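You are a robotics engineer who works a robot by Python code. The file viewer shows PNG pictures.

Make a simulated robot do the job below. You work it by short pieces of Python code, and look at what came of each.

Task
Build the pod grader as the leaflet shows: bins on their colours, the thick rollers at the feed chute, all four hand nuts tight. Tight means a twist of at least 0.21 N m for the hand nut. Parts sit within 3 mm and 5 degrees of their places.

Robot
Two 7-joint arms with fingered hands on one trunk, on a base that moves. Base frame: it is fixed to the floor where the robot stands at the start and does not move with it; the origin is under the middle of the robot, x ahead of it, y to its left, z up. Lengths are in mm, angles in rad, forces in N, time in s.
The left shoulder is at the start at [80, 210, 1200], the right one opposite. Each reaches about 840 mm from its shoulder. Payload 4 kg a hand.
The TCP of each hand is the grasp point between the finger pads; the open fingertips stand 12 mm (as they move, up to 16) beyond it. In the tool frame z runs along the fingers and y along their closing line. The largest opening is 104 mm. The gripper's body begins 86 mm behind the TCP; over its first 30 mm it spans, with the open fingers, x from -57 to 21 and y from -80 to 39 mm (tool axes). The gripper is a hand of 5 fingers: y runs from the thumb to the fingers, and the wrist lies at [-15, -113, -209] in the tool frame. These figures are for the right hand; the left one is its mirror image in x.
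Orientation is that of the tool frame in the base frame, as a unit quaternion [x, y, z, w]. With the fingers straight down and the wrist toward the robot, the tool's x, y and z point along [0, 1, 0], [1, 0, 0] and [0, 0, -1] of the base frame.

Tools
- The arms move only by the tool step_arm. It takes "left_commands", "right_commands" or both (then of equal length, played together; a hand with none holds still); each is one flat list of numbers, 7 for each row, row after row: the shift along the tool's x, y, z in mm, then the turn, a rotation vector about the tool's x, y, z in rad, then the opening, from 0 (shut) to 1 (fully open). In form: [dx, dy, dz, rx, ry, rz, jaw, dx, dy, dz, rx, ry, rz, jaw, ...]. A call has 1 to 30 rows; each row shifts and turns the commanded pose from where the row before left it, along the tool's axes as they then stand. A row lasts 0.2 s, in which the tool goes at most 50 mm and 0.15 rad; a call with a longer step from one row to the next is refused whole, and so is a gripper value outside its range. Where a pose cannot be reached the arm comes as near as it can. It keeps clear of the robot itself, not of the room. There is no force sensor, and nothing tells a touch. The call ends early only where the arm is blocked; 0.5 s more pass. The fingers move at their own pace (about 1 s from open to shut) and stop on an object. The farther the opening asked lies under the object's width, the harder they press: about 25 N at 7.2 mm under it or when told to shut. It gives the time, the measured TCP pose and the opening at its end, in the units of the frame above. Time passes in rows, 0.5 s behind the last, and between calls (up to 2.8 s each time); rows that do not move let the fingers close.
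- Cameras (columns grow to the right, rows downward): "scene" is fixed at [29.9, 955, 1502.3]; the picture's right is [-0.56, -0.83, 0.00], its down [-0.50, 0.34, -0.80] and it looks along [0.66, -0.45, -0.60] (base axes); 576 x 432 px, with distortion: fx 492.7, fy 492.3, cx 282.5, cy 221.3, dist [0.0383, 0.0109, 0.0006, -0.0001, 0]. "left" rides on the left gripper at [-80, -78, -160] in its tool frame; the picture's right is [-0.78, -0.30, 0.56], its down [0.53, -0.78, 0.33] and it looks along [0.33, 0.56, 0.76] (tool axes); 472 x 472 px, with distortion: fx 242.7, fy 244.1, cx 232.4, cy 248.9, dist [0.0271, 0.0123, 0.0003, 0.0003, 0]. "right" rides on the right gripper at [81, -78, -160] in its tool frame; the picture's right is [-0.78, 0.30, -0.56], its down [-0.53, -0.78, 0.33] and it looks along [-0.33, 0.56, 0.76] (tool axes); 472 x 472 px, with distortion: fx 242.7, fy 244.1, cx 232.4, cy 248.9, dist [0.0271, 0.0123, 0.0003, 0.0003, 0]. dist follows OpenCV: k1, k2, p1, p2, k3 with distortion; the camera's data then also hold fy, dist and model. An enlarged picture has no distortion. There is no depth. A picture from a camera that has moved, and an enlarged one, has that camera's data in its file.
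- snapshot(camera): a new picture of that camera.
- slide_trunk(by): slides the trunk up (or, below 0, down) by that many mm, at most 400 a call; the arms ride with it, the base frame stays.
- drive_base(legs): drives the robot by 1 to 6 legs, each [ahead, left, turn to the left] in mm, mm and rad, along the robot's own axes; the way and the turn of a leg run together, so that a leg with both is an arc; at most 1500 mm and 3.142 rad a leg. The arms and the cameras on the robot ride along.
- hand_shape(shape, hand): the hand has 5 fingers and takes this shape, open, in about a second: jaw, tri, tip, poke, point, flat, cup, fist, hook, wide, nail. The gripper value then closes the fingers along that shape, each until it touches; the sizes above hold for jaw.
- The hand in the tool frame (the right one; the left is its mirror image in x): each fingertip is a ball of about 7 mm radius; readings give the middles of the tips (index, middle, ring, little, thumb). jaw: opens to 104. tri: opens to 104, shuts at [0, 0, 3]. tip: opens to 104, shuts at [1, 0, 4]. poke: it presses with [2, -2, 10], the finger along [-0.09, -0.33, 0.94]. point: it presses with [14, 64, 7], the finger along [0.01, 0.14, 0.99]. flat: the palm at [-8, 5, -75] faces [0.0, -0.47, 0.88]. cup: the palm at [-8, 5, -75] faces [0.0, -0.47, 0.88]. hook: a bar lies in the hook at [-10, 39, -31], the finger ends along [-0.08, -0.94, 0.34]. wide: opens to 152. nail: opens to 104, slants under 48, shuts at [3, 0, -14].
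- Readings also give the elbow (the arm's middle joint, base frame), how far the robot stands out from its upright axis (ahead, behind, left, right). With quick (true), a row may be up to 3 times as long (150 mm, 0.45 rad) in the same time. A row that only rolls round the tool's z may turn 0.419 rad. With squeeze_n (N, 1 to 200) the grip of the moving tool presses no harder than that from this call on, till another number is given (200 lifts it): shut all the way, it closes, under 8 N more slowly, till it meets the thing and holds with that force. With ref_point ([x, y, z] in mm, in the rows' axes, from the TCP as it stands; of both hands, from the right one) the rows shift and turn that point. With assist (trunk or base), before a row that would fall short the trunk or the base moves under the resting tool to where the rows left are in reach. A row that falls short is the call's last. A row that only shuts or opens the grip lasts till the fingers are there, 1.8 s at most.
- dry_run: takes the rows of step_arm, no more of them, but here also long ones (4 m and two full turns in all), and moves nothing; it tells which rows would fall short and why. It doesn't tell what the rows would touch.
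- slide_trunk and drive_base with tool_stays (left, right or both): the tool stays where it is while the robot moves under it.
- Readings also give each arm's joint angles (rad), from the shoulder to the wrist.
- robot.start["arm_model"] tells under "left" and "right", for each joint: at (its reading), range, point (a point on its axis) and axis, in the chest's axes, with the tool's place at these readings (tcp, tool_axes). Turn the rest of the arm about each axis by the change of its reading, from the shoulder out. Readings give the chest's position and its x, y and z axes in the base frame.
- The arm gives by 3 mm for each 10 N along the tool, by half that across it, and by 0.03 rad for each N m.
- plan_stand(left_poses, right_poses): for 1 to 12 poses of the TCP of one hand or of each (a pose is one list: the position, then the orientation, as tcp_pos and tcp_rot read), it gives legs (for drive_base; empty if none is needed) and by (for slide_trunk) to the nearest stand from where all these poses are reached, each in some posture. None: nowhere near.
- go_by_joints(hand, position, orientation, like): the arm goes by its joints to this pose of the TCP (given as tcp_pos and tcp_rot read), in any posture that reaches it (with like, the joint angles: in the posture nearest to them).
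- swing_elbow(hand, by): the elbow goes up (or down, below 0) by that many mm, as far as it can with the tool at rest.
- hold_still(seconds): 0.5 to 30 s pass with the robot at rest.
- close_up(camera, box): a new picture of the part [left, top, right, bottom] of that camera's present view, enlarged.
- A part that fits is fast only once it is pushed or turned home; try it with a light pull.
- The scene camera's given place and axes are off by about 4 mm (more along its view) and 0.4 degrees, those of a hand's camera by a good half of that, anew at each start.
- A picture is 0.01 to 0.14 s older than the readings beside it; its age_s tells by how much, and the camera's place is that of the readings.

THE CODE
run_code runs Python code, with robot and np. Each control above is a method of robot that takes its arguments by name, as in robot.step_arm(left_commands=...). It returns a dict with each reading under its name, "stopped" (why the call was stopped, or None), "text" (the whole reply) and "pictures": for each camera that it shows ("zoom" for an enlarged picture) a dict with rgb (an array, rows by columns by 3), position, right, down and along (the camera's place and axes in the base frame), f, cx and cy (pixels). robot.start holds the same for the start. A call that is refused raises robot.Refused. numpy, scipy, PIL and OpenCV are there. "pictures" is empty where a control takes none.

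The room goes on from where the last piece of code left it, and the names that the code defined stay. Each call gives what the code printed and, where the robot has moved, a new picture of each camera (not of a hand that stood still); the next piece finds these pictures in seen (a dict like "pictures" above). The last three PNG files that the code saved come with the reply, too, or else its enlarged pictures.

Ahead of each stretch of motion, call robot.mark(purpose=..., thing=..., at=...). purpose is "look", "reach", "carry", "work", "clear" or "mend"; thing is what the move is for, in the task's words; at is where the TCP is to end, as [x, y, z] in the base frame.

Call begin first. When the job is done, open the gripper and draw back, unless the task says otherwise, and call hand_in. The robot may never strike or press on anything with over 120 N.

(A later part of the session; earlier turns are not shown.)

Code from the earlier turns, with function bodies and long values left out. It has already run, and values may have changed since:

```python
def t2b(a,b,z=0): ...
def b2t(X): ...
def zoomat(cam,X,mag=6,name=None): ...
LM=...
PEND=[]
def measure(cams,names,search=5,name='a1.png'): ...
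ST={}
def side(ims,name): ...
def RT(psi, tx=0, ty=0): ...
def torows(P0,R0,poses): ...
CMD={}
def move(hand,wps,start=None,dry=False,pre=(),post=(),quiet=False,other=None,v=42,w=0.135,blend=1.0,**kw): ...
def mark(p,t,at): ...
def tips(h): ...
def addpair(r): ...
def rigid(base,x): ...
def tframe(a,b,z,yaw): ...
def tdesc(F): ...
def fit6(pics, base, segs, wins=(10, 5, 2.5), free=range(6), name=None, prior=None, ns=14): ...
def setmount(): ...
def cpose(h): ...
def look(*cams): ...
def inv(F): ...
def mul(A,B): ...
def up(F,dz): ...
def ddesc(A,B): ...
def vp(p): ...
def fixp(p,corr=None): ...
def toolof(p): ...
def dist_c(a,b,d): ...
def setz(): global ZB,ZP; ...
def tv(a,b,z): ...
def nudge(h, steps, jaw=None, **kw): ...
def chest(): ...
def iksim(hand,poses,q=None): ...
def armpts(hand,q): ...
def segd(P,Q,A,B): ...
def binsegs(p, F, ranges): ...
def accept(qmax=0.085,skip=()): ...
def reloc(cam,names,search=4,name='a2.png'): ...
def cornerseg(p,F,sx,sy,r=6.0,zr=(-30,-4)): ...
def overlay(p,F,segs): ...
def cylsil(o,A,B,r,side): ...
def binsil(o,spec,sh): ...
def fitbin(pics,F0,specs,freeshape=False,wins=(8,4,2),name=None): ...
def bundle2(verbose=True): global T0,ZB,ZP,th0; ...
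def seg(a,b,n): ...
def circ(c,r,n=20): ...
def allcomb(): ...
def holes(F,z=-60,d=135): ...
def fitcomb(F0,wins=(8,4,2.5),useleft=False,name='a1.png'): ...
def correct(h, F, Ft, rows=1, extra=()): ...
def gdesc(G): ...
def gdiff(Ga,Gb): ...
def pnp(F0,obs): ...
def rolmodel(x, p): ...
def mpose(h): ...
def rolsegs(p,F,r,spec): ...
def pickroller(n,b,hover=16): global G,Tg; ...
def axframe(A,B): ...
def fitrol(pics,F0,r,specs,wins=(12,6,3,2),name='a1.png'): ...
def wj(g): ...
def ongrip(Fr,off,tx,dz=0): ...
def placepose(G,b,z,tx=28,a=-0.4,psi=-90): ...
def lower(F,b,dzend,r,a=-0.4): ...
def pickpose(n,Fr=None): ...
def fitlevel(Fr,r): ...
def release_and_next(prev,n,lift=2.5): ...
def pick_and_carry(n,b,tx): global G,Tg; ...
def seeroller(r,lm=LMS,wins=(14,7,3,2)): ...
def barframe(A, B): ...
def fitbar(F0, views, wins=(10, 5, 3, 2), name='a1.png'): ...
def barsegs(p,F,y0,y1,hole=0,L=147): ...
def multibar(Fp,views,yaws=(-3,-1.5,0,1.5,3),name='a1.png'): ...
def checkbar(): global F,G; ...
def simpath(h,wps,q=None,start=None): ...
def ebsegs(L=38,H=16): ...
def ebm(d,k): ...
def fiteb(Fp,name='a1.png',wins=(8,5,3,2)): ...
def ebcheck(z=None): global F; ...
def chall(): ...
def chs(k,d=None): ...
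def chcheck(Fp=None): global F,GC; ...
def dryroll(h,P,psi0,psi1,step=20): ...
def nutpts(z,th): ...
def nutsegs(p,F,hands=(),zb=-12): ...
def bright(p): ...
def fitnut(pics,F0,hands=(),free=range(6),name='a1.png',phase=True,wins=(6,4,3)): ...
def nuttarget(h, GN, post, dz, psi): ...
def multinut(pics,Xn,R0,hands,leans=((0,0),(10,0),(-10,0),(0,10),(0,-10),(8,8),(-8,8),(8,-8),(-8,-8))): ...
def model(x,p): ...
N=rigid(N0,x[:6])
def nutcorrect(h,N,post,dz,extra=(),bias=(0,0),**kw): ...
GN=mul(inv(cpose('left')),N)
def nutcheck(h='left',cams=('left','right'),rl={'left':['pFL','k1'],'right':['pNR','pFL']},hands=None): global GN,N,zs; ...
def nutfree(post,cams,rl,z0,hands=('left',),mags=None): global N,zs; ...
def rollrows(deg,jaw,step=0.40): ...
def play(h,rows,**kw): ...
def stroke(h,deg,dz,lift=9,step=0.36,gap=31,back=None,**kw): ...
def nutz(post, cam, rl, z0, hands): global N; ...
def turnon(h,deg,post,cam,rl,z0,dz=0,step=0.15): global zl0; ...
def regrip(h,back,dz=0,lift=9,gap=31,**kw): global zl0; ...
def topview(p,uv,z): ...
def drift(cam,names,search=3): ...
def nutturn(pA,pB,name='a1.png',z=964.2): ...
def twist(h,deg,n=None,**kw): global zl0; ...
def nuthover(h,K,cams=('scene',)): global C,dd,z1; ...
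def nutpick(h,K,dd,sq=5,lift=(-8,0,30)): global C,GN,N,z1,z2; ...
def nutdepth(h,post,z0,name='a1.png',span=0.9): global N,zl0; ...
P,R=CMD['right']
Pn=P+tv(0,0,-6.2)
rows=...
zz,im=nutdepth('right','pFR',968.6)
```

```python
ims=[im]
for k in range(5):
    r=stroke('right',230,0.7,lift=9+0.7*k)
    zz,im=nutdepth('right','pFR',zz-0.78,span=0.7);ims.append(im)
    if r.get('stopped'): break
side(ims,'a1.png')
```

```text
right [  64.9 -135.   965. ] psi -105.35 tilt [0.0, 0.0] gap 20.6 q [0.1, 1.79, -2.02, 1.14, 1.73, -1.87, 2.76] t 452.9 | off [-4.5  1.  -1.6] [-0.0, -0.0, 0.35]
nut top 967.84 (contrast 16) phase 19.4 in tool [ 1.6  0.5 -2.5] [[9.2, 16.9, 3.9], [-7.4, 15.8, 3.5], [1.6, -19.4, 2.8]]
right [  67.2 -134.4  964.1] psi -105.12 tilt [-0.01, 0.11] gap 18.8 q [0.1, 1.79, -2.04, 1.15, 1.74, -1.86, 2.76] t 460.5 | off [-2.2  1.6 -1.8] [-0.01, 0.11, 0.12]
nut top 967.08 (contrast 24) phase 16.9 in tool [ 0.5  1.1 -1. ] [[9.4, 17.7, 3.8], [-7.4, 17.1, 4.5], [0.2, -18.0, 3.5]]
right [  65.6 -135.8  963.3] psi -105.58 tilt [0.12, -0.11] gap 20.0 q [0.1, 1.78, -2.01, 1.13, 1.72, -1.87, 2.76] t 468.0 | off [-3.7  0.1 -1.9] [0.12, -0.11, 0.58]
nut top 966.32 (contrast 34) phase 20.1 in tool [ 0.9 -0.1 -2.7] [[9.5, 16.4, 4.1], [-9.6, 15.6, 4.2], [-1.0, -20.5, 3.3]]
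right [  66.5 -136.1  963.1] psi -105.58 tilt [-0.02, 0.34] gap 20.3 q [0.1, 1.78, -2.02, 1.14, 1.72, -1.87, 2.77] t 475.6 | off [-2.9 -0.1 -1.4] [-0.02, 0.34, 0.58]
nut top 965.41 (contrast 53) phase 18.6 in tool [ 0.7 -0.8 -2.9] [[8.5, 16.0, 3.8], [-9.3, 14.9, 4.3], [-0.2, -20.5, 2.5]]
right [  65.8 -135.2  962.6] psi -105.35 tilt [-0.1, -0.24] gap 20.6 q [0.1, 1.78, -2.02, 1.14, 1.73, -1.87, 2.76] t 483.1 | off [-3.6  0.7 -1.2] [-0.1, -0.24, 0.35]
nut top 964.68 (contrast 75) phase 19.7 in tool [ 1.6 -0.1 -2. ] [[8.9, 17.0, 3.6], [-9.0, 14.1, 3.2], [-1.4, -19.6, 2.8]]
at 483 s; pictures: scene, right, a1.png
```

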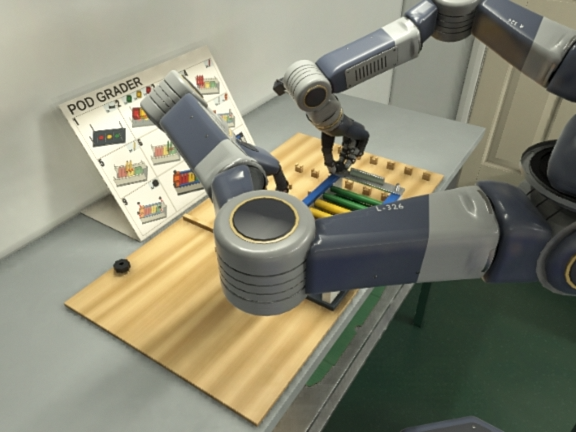

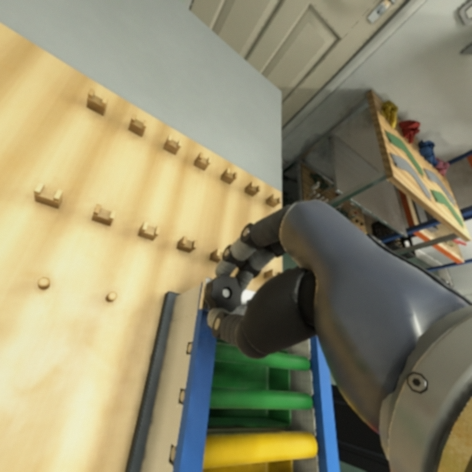

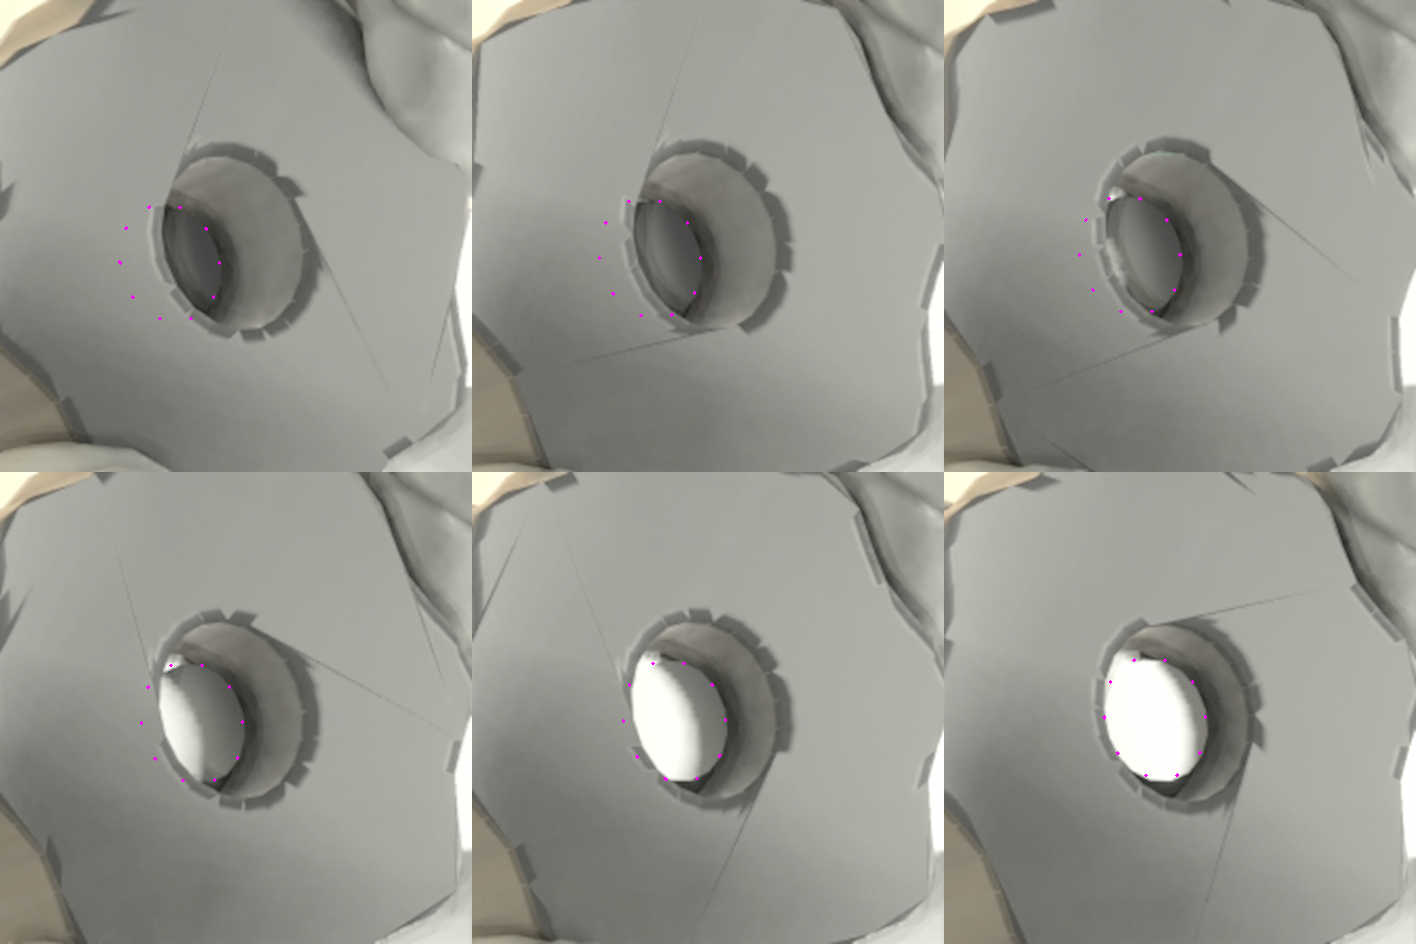

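```python
stroke('right',150,0.3,lift=12);zz,im=nutdepth('right','pFR',zz-0.5,span=0.7,name=None)
regrip('right',155,0.2,lift=12,squeeze_n=200)
twist('right',80,n=7)
zz,im=nutdepth('right','pFR',zz-0.25,span=0.7,name=None)
```

```text
right [  68.5 -135.9  963. ] psi -105.58 tilt [-0.11, -0.01] gap 19.3 q [0.1, 1.78, -2.02, 1.13, 1.73, -1.87, 2.76] t 488.9 | off [-0.8  0.  -0.5] [-0.11, -0.01, 0.58]
nut top 964.32 (contrast 126) phase 4.8 in tool [-1.  -0.1 -1.4] [[9.2, 14.3, 4.1], [-9.4, 17.8, 3.1], [0.8, -20.5, 3.6]]
right [  65.6 -134.2  961.8] psi 49.71 tilt [-0.1, 0.13] gap 20.4 q [0.89, 1.6, -1.69, 1.69, 1.65, -0.8, -0.11] t 494.6 | off [-3.8  1.8 -1.5] [-0.1, 0.13, 0.29]
[[9.5, 16.4, 4.3], [-8.8, 17.0, 2.6], [1.2, -18.0, 3.4]]
right [  68.  -131.5  963.9] psi -30.44 tilt [-0.38, 0.43] gap 18.4 q [0.5, 1.7, -1.78, 1.78, 1.01, -1.5, 1.88] t 497.6 | off [-1.4  4.5  0.6] [-0.38, 0.43, 0.44]
[[8.8, 14.2, 3.5], [-9.0, 17.4, 4.2], [-2.8, -17.6, 2.4]] [195.3, 283.2, 1200.2]
nut top 963.88 (contrast 60) phase 29.0 in tool [-2.4  0.4 -2.6] [[8.8, 14.2, 3.5], [-9.0, 17.4, 4.2], [-2.8, -17.6, 2.4]]
at 498 s; pictures: scene, right, a3.png, a1.png
```

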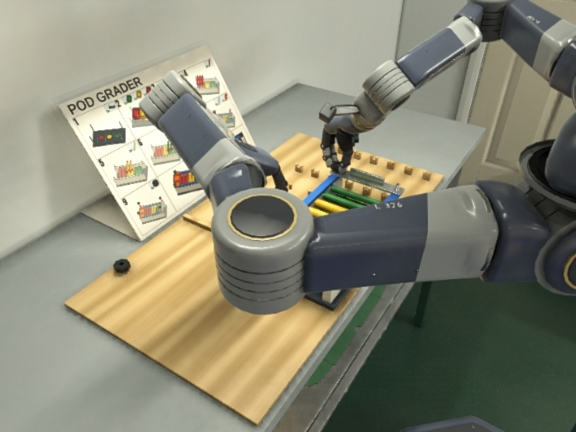

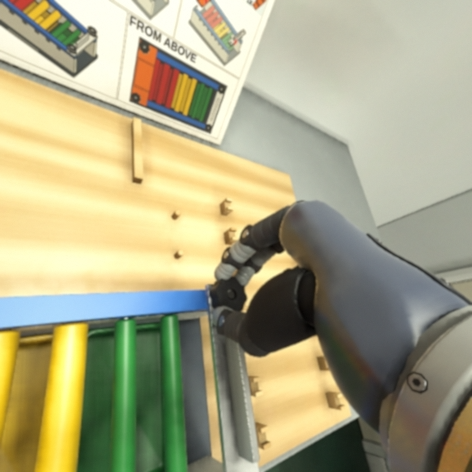

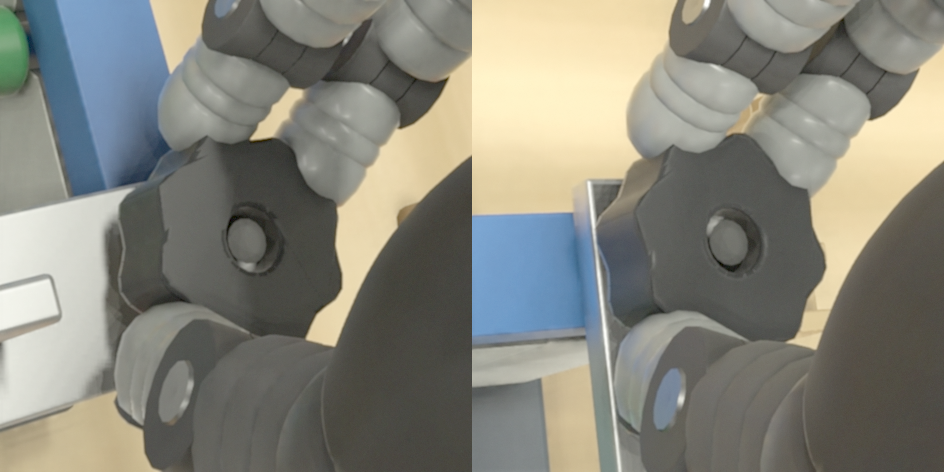

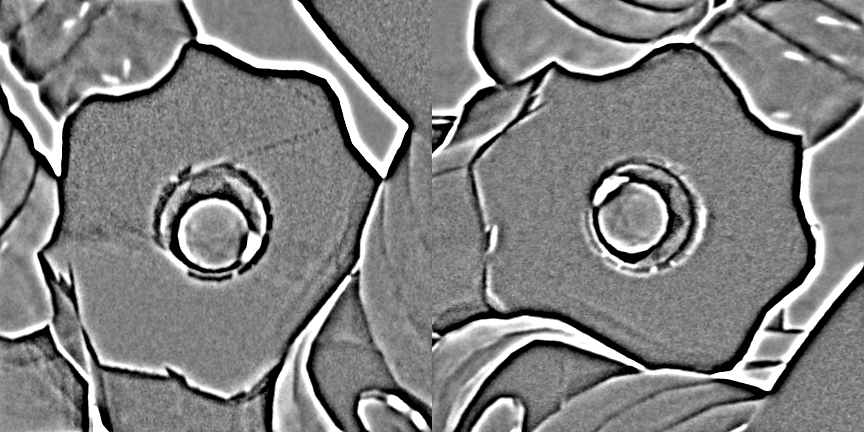

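```python
twist('right',72,n=9)
zz,im=nutdepth('right','pFR',zz-0.2,span=0.7,name=None)
```

```text
right [  71.2 -134.   963.5] psi -101.79 tilt [-0.19, 0.79] gap 16.8 q [0.11, 1.8, -2.02, 1.18, 1.7, -1.85, 2.74] t 499.9 | off [1.8 2.  0.2] [-0.19, 0.79, -0.21]
[[10.1, 12.8, 2.6], [-9.6, 18.8, 3.9], [-5.6, -16.1, 2.4]] [197.8, 282.9, 1200.1]
nut top 963.94 (contrast 156) phase 27.0 in tool [-3.5  2.4 -0.8] [[10.1, 12.8, 2.6], [-9.6, 18.8, 3.9], [-5.6, -16.1, 2.4]]
at 500 s; pictures: scene, right, a3.png, a1.png
```

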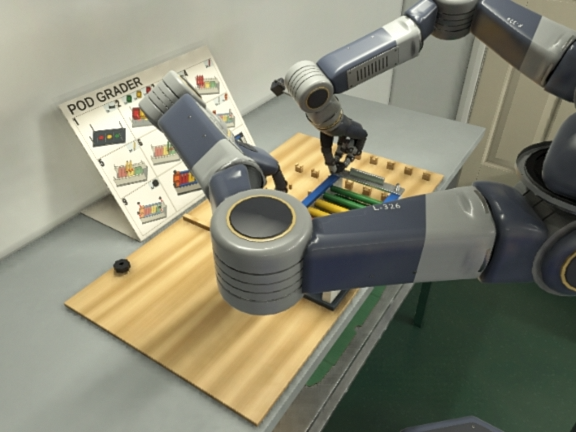

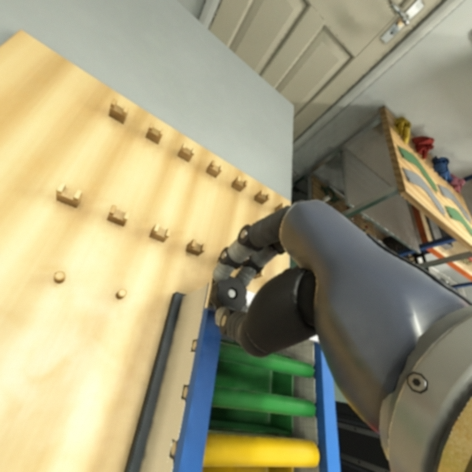

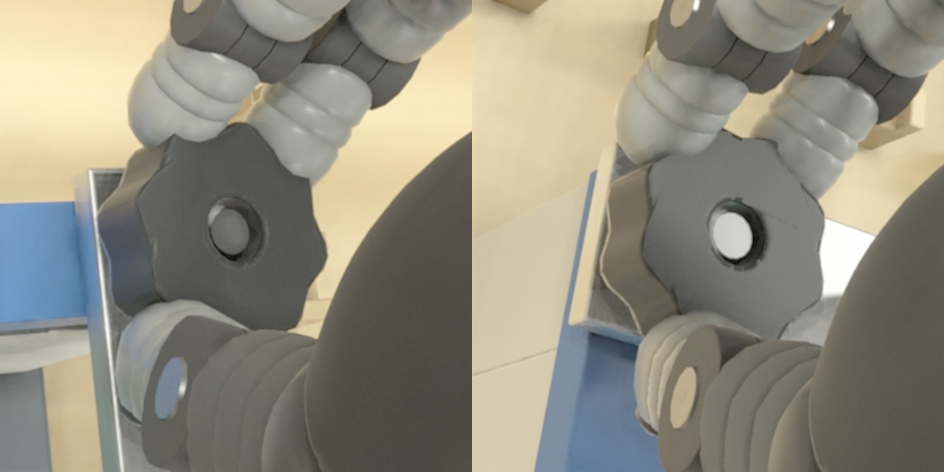

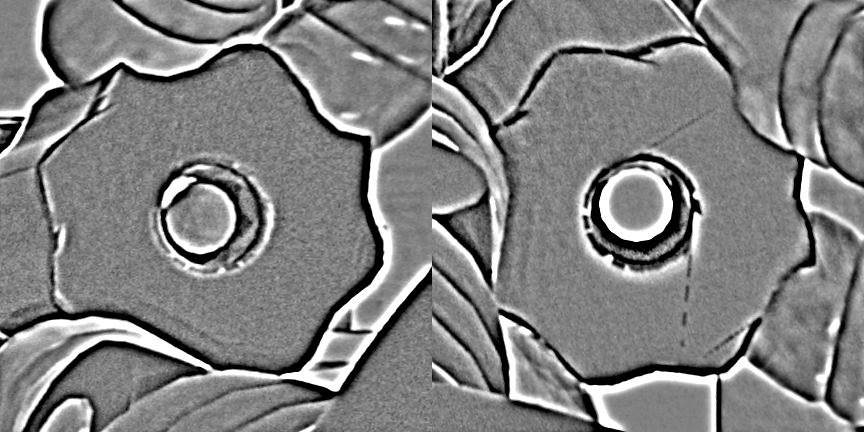

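```python
twist('right',12,n=2)
zz,im=nutdepth('right','pFR',963.8,span=0.7,name=None)
```

```text
right [  71.3 -135.5  962.7] psi -113.26 tilt [-0.45, 0.8] gap 16.6 q [0.06, 1.8, -2.09, 1.06, 1.83, -1.87, 2.84] t 500.7 | off [ 1.9  0.5 -0.6] [-0.45, 0.81, -0.74]
[[10.1, 12.8, 2.6], [-9.6, 18.8, 3.9], [-5.0, -16.8, 1.7]] [197.4, 281.7, 1198.5]
nut top 963.82 (contrast 194) phase 19.3 in tool [-4.5  2.4 -0.5] [[10.1, 12.8, 2.6], [-9.6, 18.8, 3.9], [-5.0, -16.8, 1.7]]
at 501 s; pictures: scene, right, a3.png, a1.png
```

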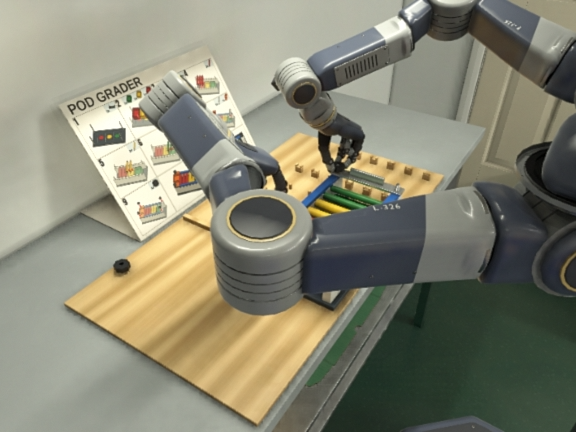

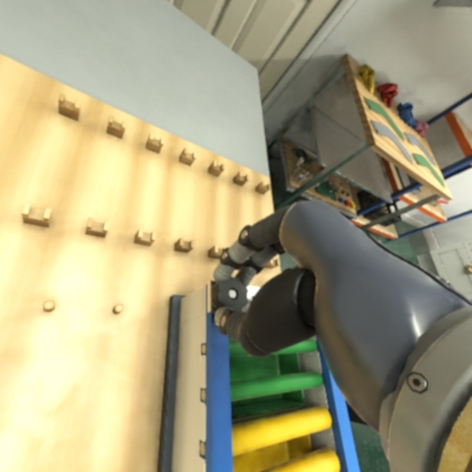

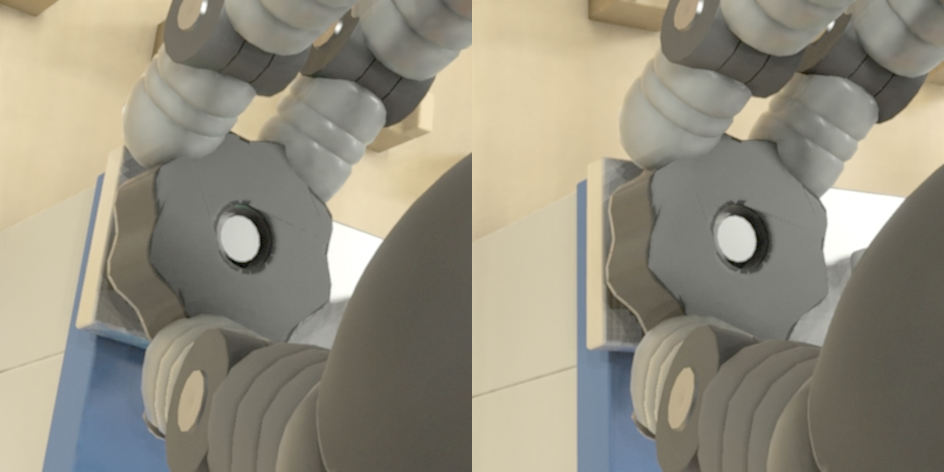

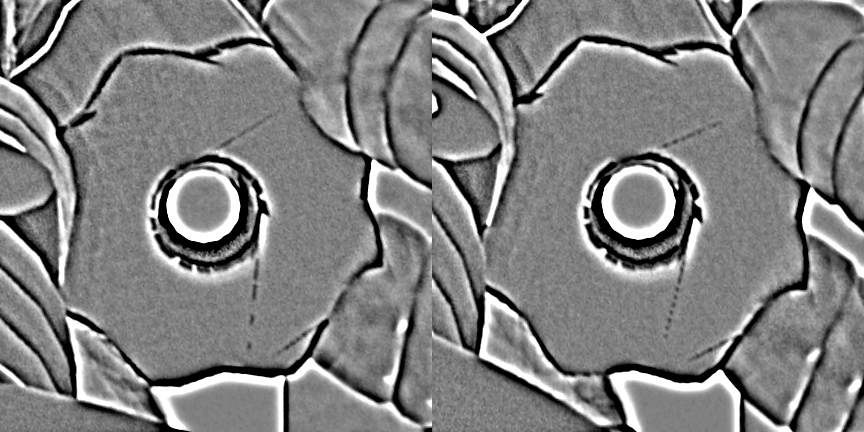

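```python
P,R=CMD['right'];RR=(t2b(0,-390,1010),RT(60))
wr=[(P+tv(0,-4,38),RT(-100),wj(40),22),(t2b(50,-260,1020),RT(-25),wj(60)),(RR[0],RR[1],wj(70))]
move('right',wr,start=CMD['right'],dry=True,w=0.148)
mark('clear','hand nut',RR[0])
move('right',wr,start=CMD['right'],pre=(wj(33),),w=0.148,squeeze_n=5)
K=LM['k2'][0];Pk=K+[0,0,-1.5]
wl=[(t2b(200,225,990),RT(-55),wj(42)),(Pk+tv(-18,-5,62),RT(-5),wj(42)),(Pk+tv(-2.5,1,24),RT(0),wj(42),22)]
move('left',wl+[(Pk,RT(0),wj(42))],start=CMD['left'],dry=True,w=0.148)
mark('reach','hand nut',Pk+[0,0,24])
move('left',wl,start=CMD['left'],w=0.148)
nuthover('left',K)
```

```text
right 22 rows: every row is in reach
right fingertips at the last pose, as now bent (base frame): [[740.0, 104.0, 1006.0], [760.0, 107.0, 1005.0], [772.0, 82.0, 1074.0], [784.0, 78.0, 1079.0], [750.0, 72.0, 1007.0]]
right [  -3.8 -388.6 1009.8] psi 59.51 tilt [0.0, 0.0] gap 70.3 q [1.43, 1.44, -1.36, 1.44, 1.98, -1.43, -1.05] t 506.8 | off [-3.8  1.4 -0.2] [0.0, 0.0, 0.49]
left 17 rows: every row is in reach
left fingertips at the last pose, as now bent (base frame): [[807.0, 821.0, 870.0], [800.0, 838.0, 870.0], [761.0, 838.0, 929.0], [755.0, 849.0, 936.0], [751.0, 807.0, 871.0]]
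left [301.2 275.3 896. ] psi -0.15 tilt [0.03, 0.25] gap 41.8 q [0.44, 1.5, -1.92, 0.6, 1.67, -0.68, 0.23] t 510.4 | off [ 1.8 -0.5 -1.6] [0.03, 0.25, 0.15]
nut [302.2 276.2 875.1] r 4.34 q 0.03 from TCP [  1.5  -0.6 -21.8] reading-cam [ 0.6 -1.5 -0.9]
at 510 s; pictures: scene, right, left, a3.png
```

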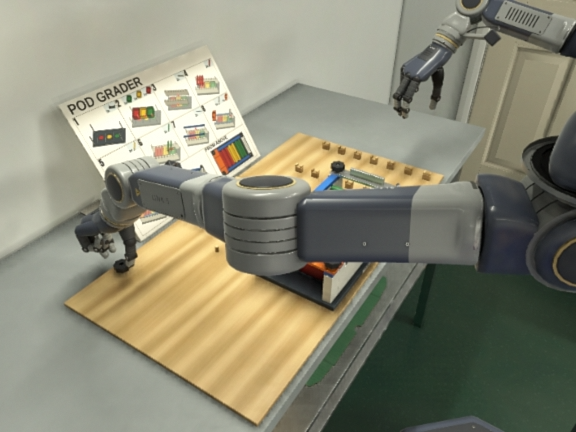

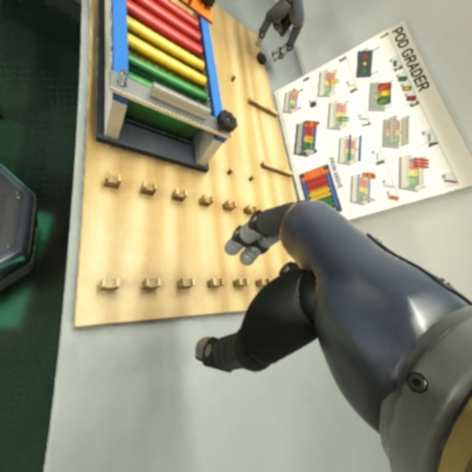

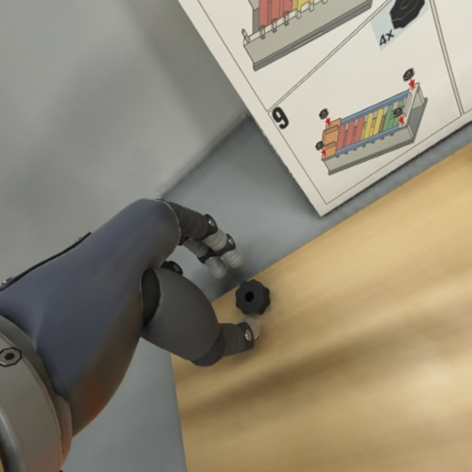

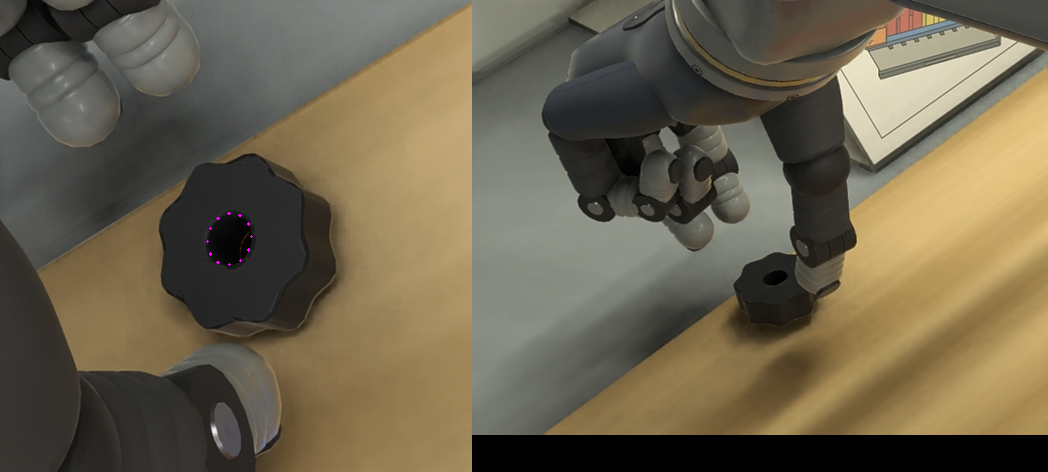

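```python
nutpick('left',K,np.array([1.0,-0.4,-21.3]))
```

```text
left [301.2 274.8 875.8] psi -0.15 tilt [0.03, 0.25] gap 35.9 q [0.42, 1.45, -1.91, 0.56, 1.66, -0.65, 0.21] t 512.1 | off [ 0.8 -0.7  1. ]
left [294.8 273.6 906.4] psi -0.15 tilt [0.03, 0.25] gap 22.2 q [0.47, 1.54, -1.95, 0.68, 1.67, -0.68, 0.29] t 514.4 | off [ 2.3 -1.9  1.6] [0.03, 0.25, 0.15]
[[-8.6, 18.0, 3.2], [8.6, 18.1, 4.2], [-0.9, -20.8, 2.7]]
[np.float64(20.6), np.float64(20.6), np.float64(20.6), np.float64(20.6), np.float64(20.5)]
nut top [294.8 273.9 905.1] axis lean a,b deg [-0.8 -0.2] bottom [295.  273.9 889.1] phase 3.7 q 0.10
in hand [-0.5  0.9  0.7] [ 0.1 -0.6]
at 514 s; pictures: scene, left, a1.png
```

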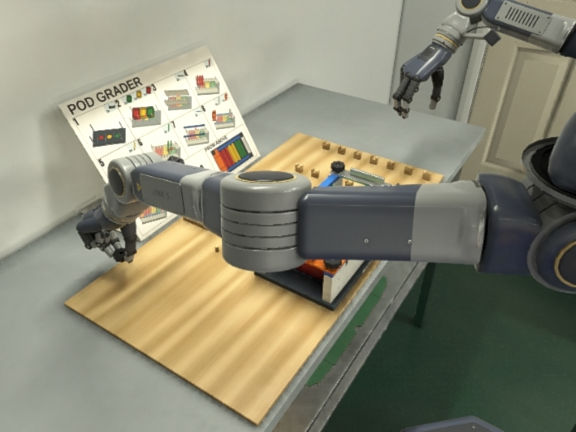

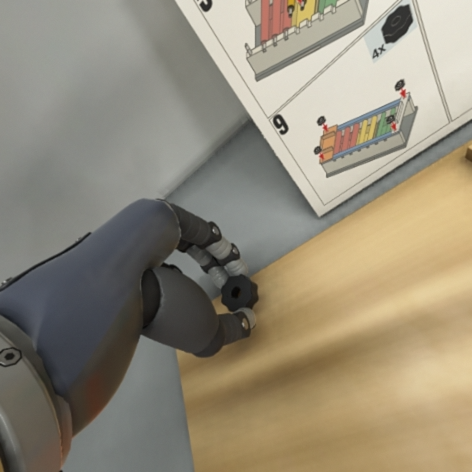

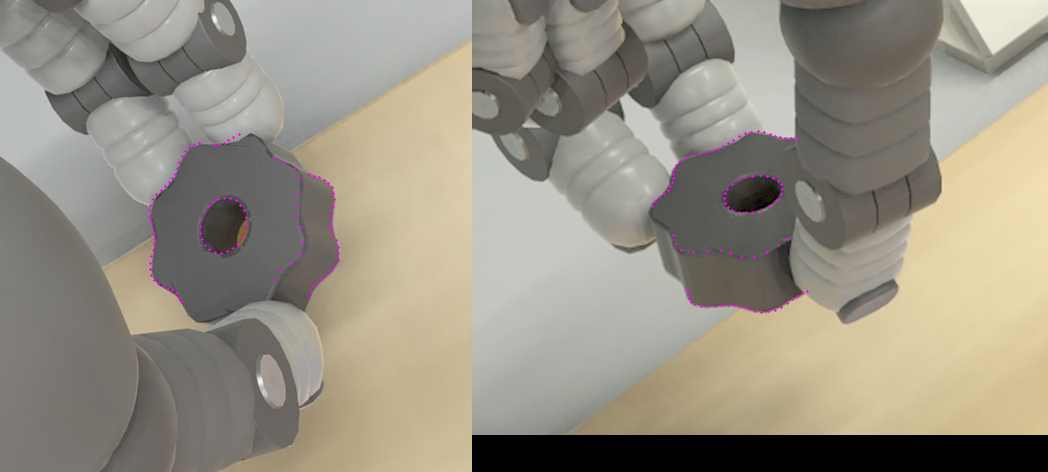

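```python
H=nuttarget('left',GN,'pNR',4,55);H=(H[0]+tv(-1,2.5,0),H[1])
wl=[(t2b(225,200,985),RT(10),0,38),(t2b(-45,-110,1003),RT(50),0,42),(H[0]+[0,0,10],H[1],0,25),(H[0],H[1],0,10)]
move('left',wl,start=CMD['left'],dry=True)
P0,R0=CMD['left'];ps=[w[:3] for w in wl[:2]]+[(H[0]-[0,0,14],RT(55),0)]
rows=torows(P0,R0,ps)+[[0,0,0,0,0,np.radians(205/9),0]]*9+[[0,0,0,0,0,-np.radians(205/9),0]]*9+[[0,0,0,0,0,np.radians(205/9),0]]*9
print(robot.dry_run(left_commands=[float(x) for r in rows for x in r])['text'][:700])
q=simpath('left',[w[:2] for w in wl])
q=simpath('left',[(H[0]-[0,0,14],RT(p)) for p in(55,0,-50,-100,-150)],q,H)
```

```text
left 17 rows: every row is in reach
left fingertips at the last pose, as now bent (base frame): [[605.0, 314.0, 979.0], [587.0, 318.0, 979.0], [567.0, 299.0, 1044.0], [556.0, 300.0, 1050.0], [588.0, 278.0, 980.0]]
every row is in reach
left fingertips at the last pose, as now bent (base frame): [[574.0, 290.0, 965.0], [589.0, 279.0, 965.0], [616.0, 288.0, 1030.0], [625.0, 282.0, 1036.0], [605.0, 315.0, 966.0]]
left 15 rows ............... [-0.6  1.9 -2.1  1.2  1.7 -1.8  2.6]
left 28 rows ............................ [-0.1  1.6 -1.6  1.1  2.2 -1.4 -1.5]
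at 514 s; pictures: scene
```

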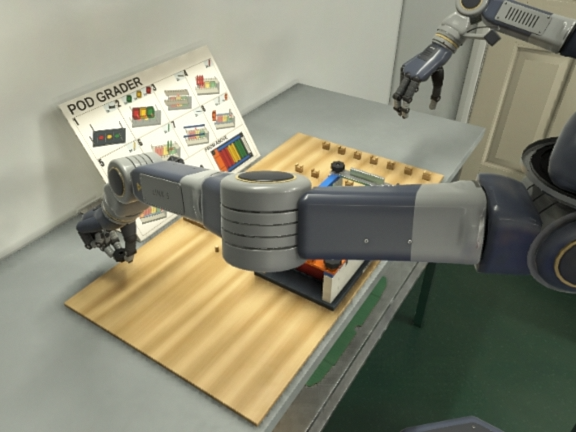

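```python
mark('carry','hand nut',H[0])
move('left',wl,start=CMD['left'])
print(b2t(np.array(ST['left_elbow'])),tips('left')[[0,1,4]].tolist())
look('left','scene','right');X=LM['pNR'][0]+[0,0,12]
side([zoomat('left',X,5),zoomat('scene',X,12),zoomat('right',X,10)],'a1.png')
measure(['left','right'],['pFR','pFL','pNL','gNL','gFL','gNR','gFR'],search=2.5,name='a3.png');print([(d['nm'],(b2t(d['c'])-b2t(LM[d['nm']][0])).round(1)[:2].tolist(),round(d['r'],2),round(d['q'],2)) for d in PEND]);PEND.clear()
```

```text
left [ -67.2 -135.3  982.5] psi 55.02 tilt [0.62, 0.39] gap 21.9 q [-0.56, 1.81, -1.97, 1.16, 1.63, -1.86, 2.58] t 518.2 | off [ 2.7 -2.4 -0.7] [-0.02, 0.31, -0.02]
[-109.2   70.6 1277.9] [[-9.7, 17.2, 5.2], [7.9, 17.1, 4.5], [-0.9, -20.8, 2.7]]
[('pFR', [-0.8, 1.1], np.float64(3.01), np.float64(0.01)), ('pFL', [0.1, 1.7], np.float64(2.77), np.float64(0.1)), ('pNL', [1.2, 1.5], np.float64(3.05), np.float64(0.25)), ('gNL', [0.3, 1.2], np.float64(3.93), np.float64(0.11)), ('gFL', [0.3, 1.1], np.float64(3.97), np.float64(0.06)), ('gNR', [-0.9, 1.3], np.float64(3.76), np.float64(0.12)), ('gFR', [-0.7, 1.3], np.float64(3.92), np.float64(0.07)), ('pFR', [0.5, 1.2], np.float64(3.01), np.float64(0.04)), ('gNL', [2.4, 1.5], np.float64(3.09), np.float64(0.21)), ('gFL', [1.2, 2.0], np.float64(3.92), np.float64(0.1)), ('gNR', [0.2, 1.2], np.float64(3.74), np.float64(0.09)), ('gFR', [0.4, 1.4], np.float64(3.84), np.float64(0.09))]
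at 518 s; pictures: scene, left, a1.png, a3.png
```

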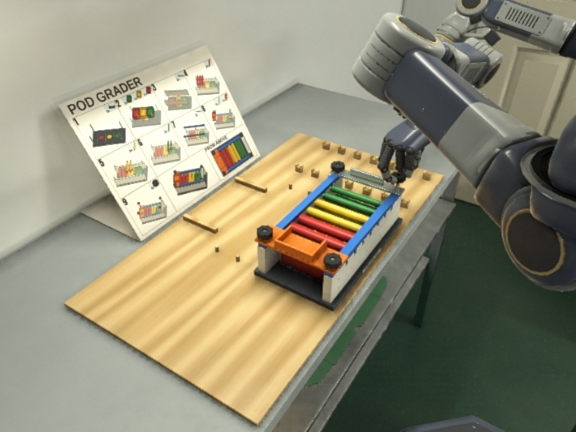

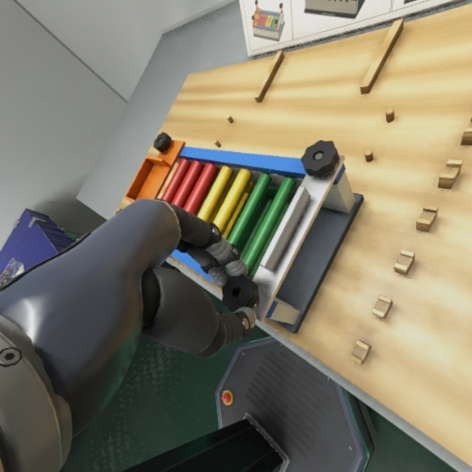

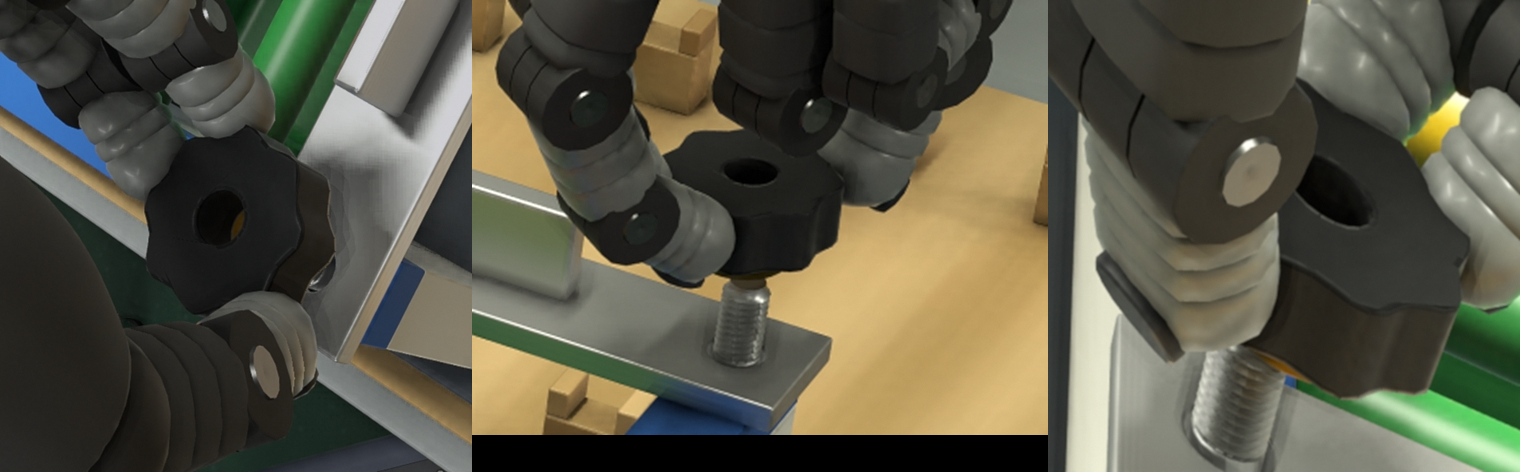

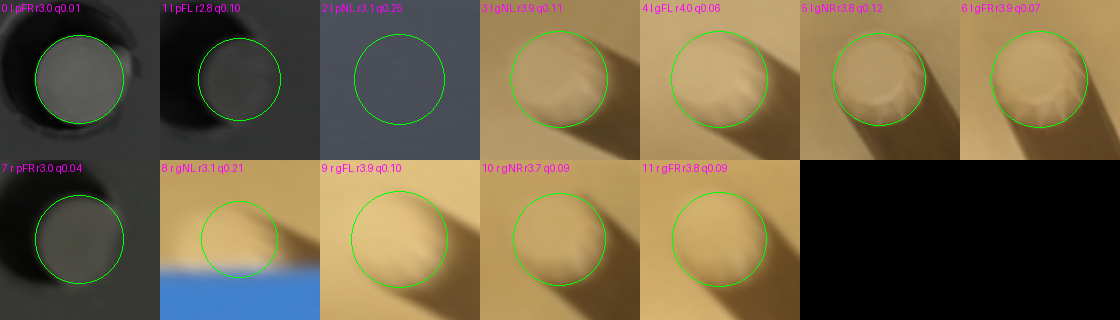

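```python
RL4={'left':['pFR'],'right':['pFR']}
nutcheck('left',('left','scene','right'),RL4)
```

```text
reloc left ['pFR'] [ 0.7 -0.4 -0.1]
reloc right ['pFR'] [ 0.1 -0.2 -0.3]
pred [ -65.6 -135.6  981.9] [[-9.7, 17.2, 5.2], [7.9, 17.1, 4.5], [-0.9, -20.8, 2.7]]
hole [ -64.9 -136.4  981.7] [0.2 0.3 0.2]
[np.float64(27.1), np.float64(27.0), np.float64(26.8), np.float64(26.2), np.float64(25.9)]
nut top [ -65.  -136.3  981.7] axis lean a,b deg [ 3.6 -0.6] bottom [ -66.  -136.1  965.7] phase 15.8 q 0.11
in hand [-1.4  0.7  0.9]
at 518 s; pictures: a2.png, a1.png
```

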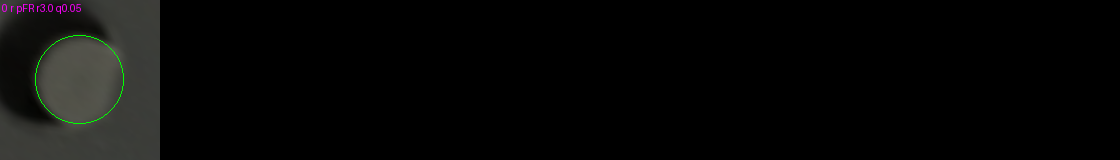

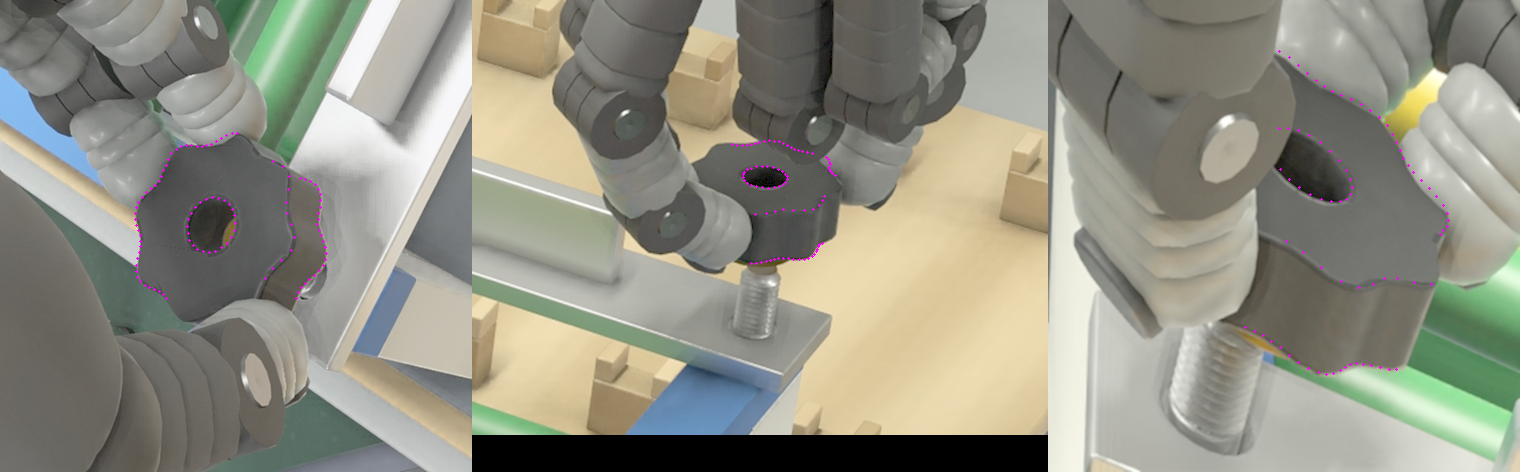

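```python
nutcorrect('left',N,'pNR',1.2)
nutcheck('left',('left','scene','right'),RL4)
```

```text
left [ -68.9 -134.4  981.2] psi 54.89 tilt [-0.79, -3.02] gap 21.9 q [-0.57, 1.82, -1.99, 1.22, 1.61, -1.84, 2.66] t 519.4 | off [ 4.1 -2.8  0.1]
reloc left ['pFR'] [ 0.1 -0.3 -0.2]
reloc right ['pFR'] [ 0.1 -0.2 -0.2]
pred [ -67.5 -135.1  980.1] [[-9.7, 17.2, 5.2], [7.9, 17.1, 4.5], [-0.9, -20.8, 2.7]]
hole [ -67.6 -135.1  980.1] [0.1 0.3 0.3]
[np.float64(28.7), np.float64(28.6), np.float64(28.4), np.float64(28.4), np.float64(28.4)]
nut top [ -67.6 -135.1  980.2] axis lean a,b deg [-1.2  0.7] bottom [ -67.3 -135.3  964.2] phase 15.6 q 0.11
in hand [-1.3  0.7  0.8]
at 519 s; pictures: scene, left, a2.png, a1.png
```

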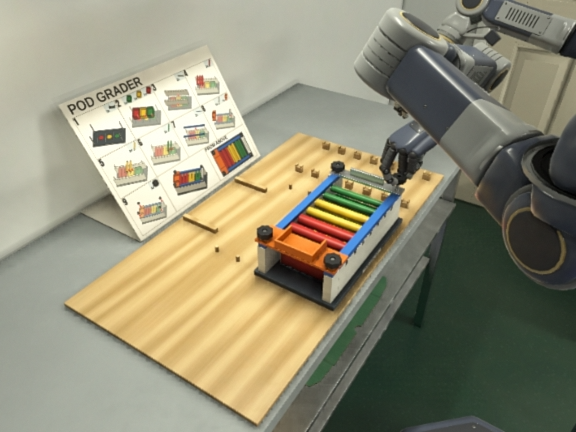

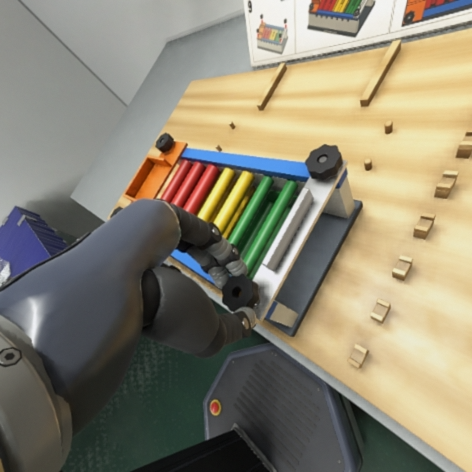

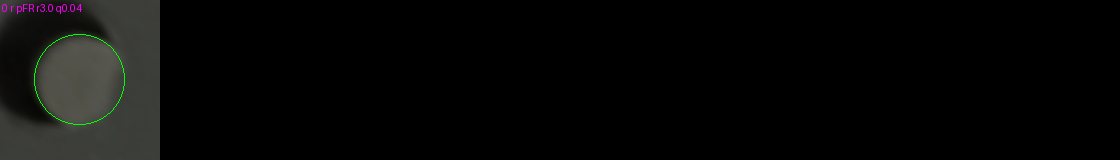

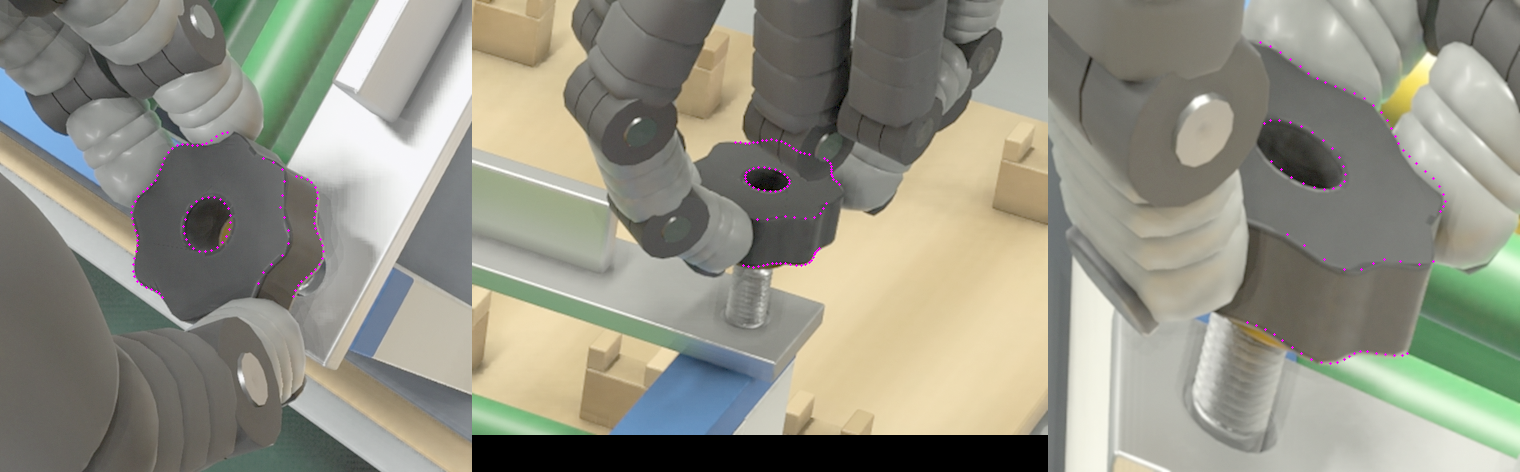

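```python
mark('carry','hand nut',CMD['left'][0]+[0,0,-11])
nudge('left',[(-0.5,0.2,-1.5,0),(0,0,-2,0),(0,0,-3,0)])
nutcheck('left',('left','scene','right'),RL4)
```

```text
left [ -69.9 -132.4  974. ] psi 54.89 tilt [-0.79, -3.02] gap 21.4 q [-0.56, 1.81, -2.0, 1.23, 1.6, -1.83, 2.68] t 520.3 | off [ 3.6 -1.  -0.6]
reloc left ['pFR'] [ 0.6 -0.5 -0.1]
reloc right ['pFR'] [ 0.  -0.1 -0.2]
pred [ -68.4 -132.6  973.1] [[-9.6, 15.7, 3.9], [8.0, 16.3, 3.8], [-0.7, -18.7, 3.1]]
hole [ -68.6 -133.1  973.4] [0.3 0.1 0.3]
[np.float64(25.1), np.float64(25.0), np.float64(25.0), np.float64(24.9), np.float64(24.8)]
nut top [ -68.5 -133.1  973.5] axis lean a,b deg [-2.8  5.4] bottom [ -67.7 -134.6  957.6] phase 16.6 q 0.12
in hand [-1.5  0.3  0.4]
at 520 s; pictures: scene, left, a2.png, a1.png
```

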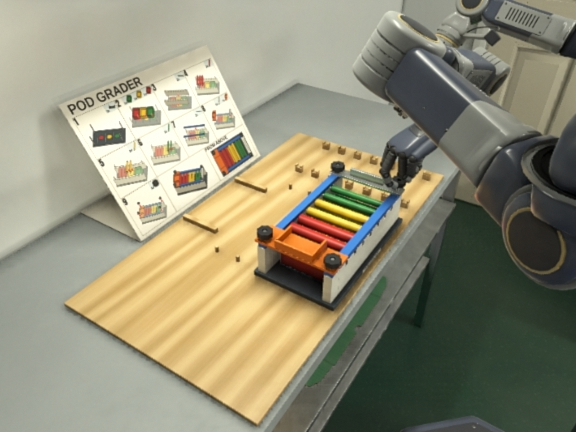

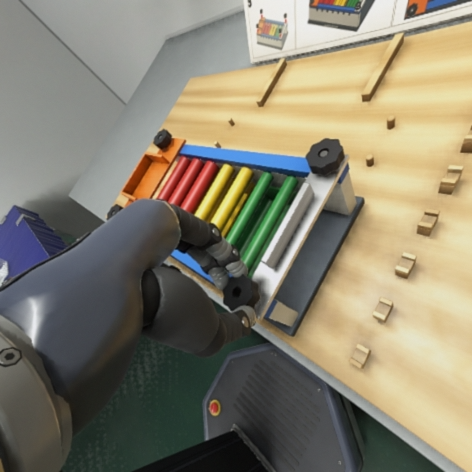

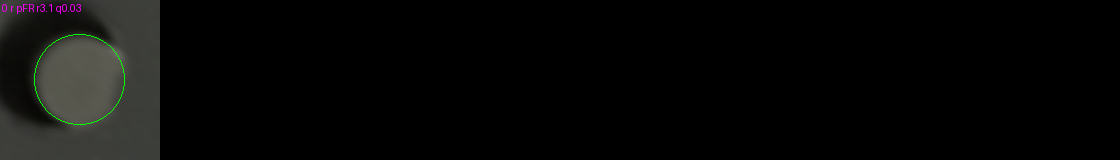

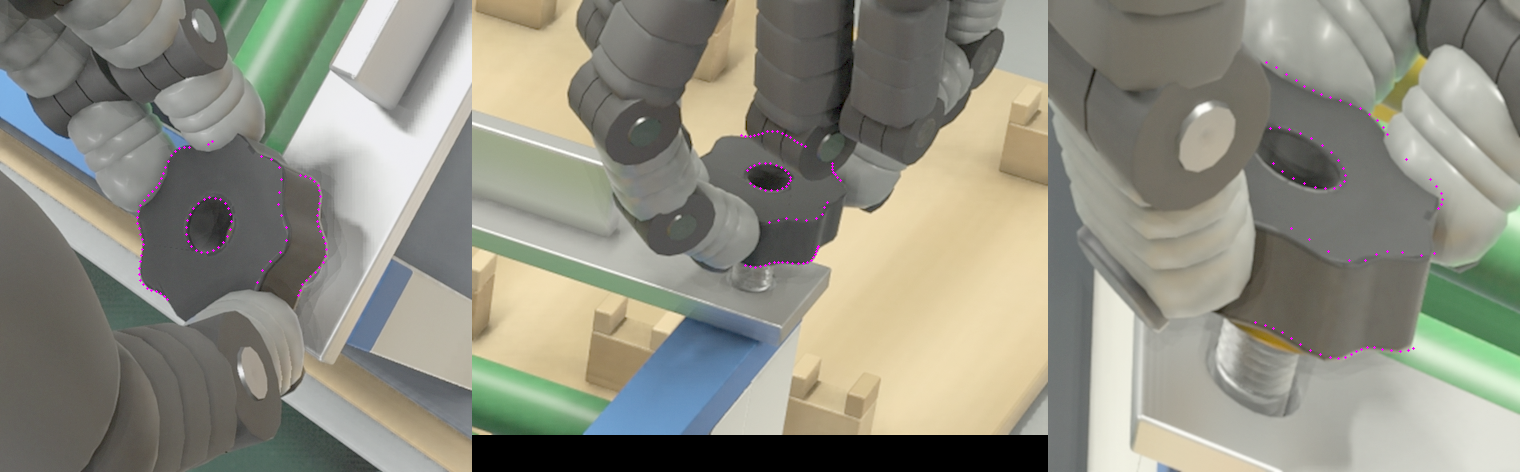

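```python
P,R=CMD['left'];PO=LM['pNR'][0]
Pm=P+tv(0.9,-1.7,-1.5);Pn=Pm+tv(0,0,-3.6)
move('left',[(Pm,RT(55),0,2.6),(Pn,RT(55),0,2)],start=CMD['left'],blend=0)
nutcheck('left',('left','scene','right'),RL4)
```

```text
left [ -69.5 -133.2  969.5] psi 54.91 tilt [-0.43, 0.28] gap 21.4 q [-0.58, 1.78, -1.99, 1.16, 1.62, -1.85, 2.61] t 521.4 | off [ 3.1 -0.1 -0. ] [-0.43, 0.28, 0.09]
reloc left ['pFR'] [ 0.2 -0.8 -0.7]
reloc right ['pFR'] [ 0.1 -0.2 -0.2]
pred [ -67.5 -135.   968.8] [[-9.6, 15.7, 3.9], [8.0, 16.3, 3.8], [0.3, -18.7, 3.5]]
hole [ -67.8 -134.7  969. ] [0.4 0.1 0.5]
[np.float64(24.3), np.float64(24.3), np.float64(24.3), np.float64(24.2), np.float64(24.1)]
nut top [ -67.8 -134.8  969. ] axis lean a,b deg [-0.1  0.5] bottom [ -67.7 -134.9  953. ] phase 16.5 q 0.11
in hand [-1.2  0.3  0.2]
at 521 s; pictures: scene, left, a2.png, a1.png
```

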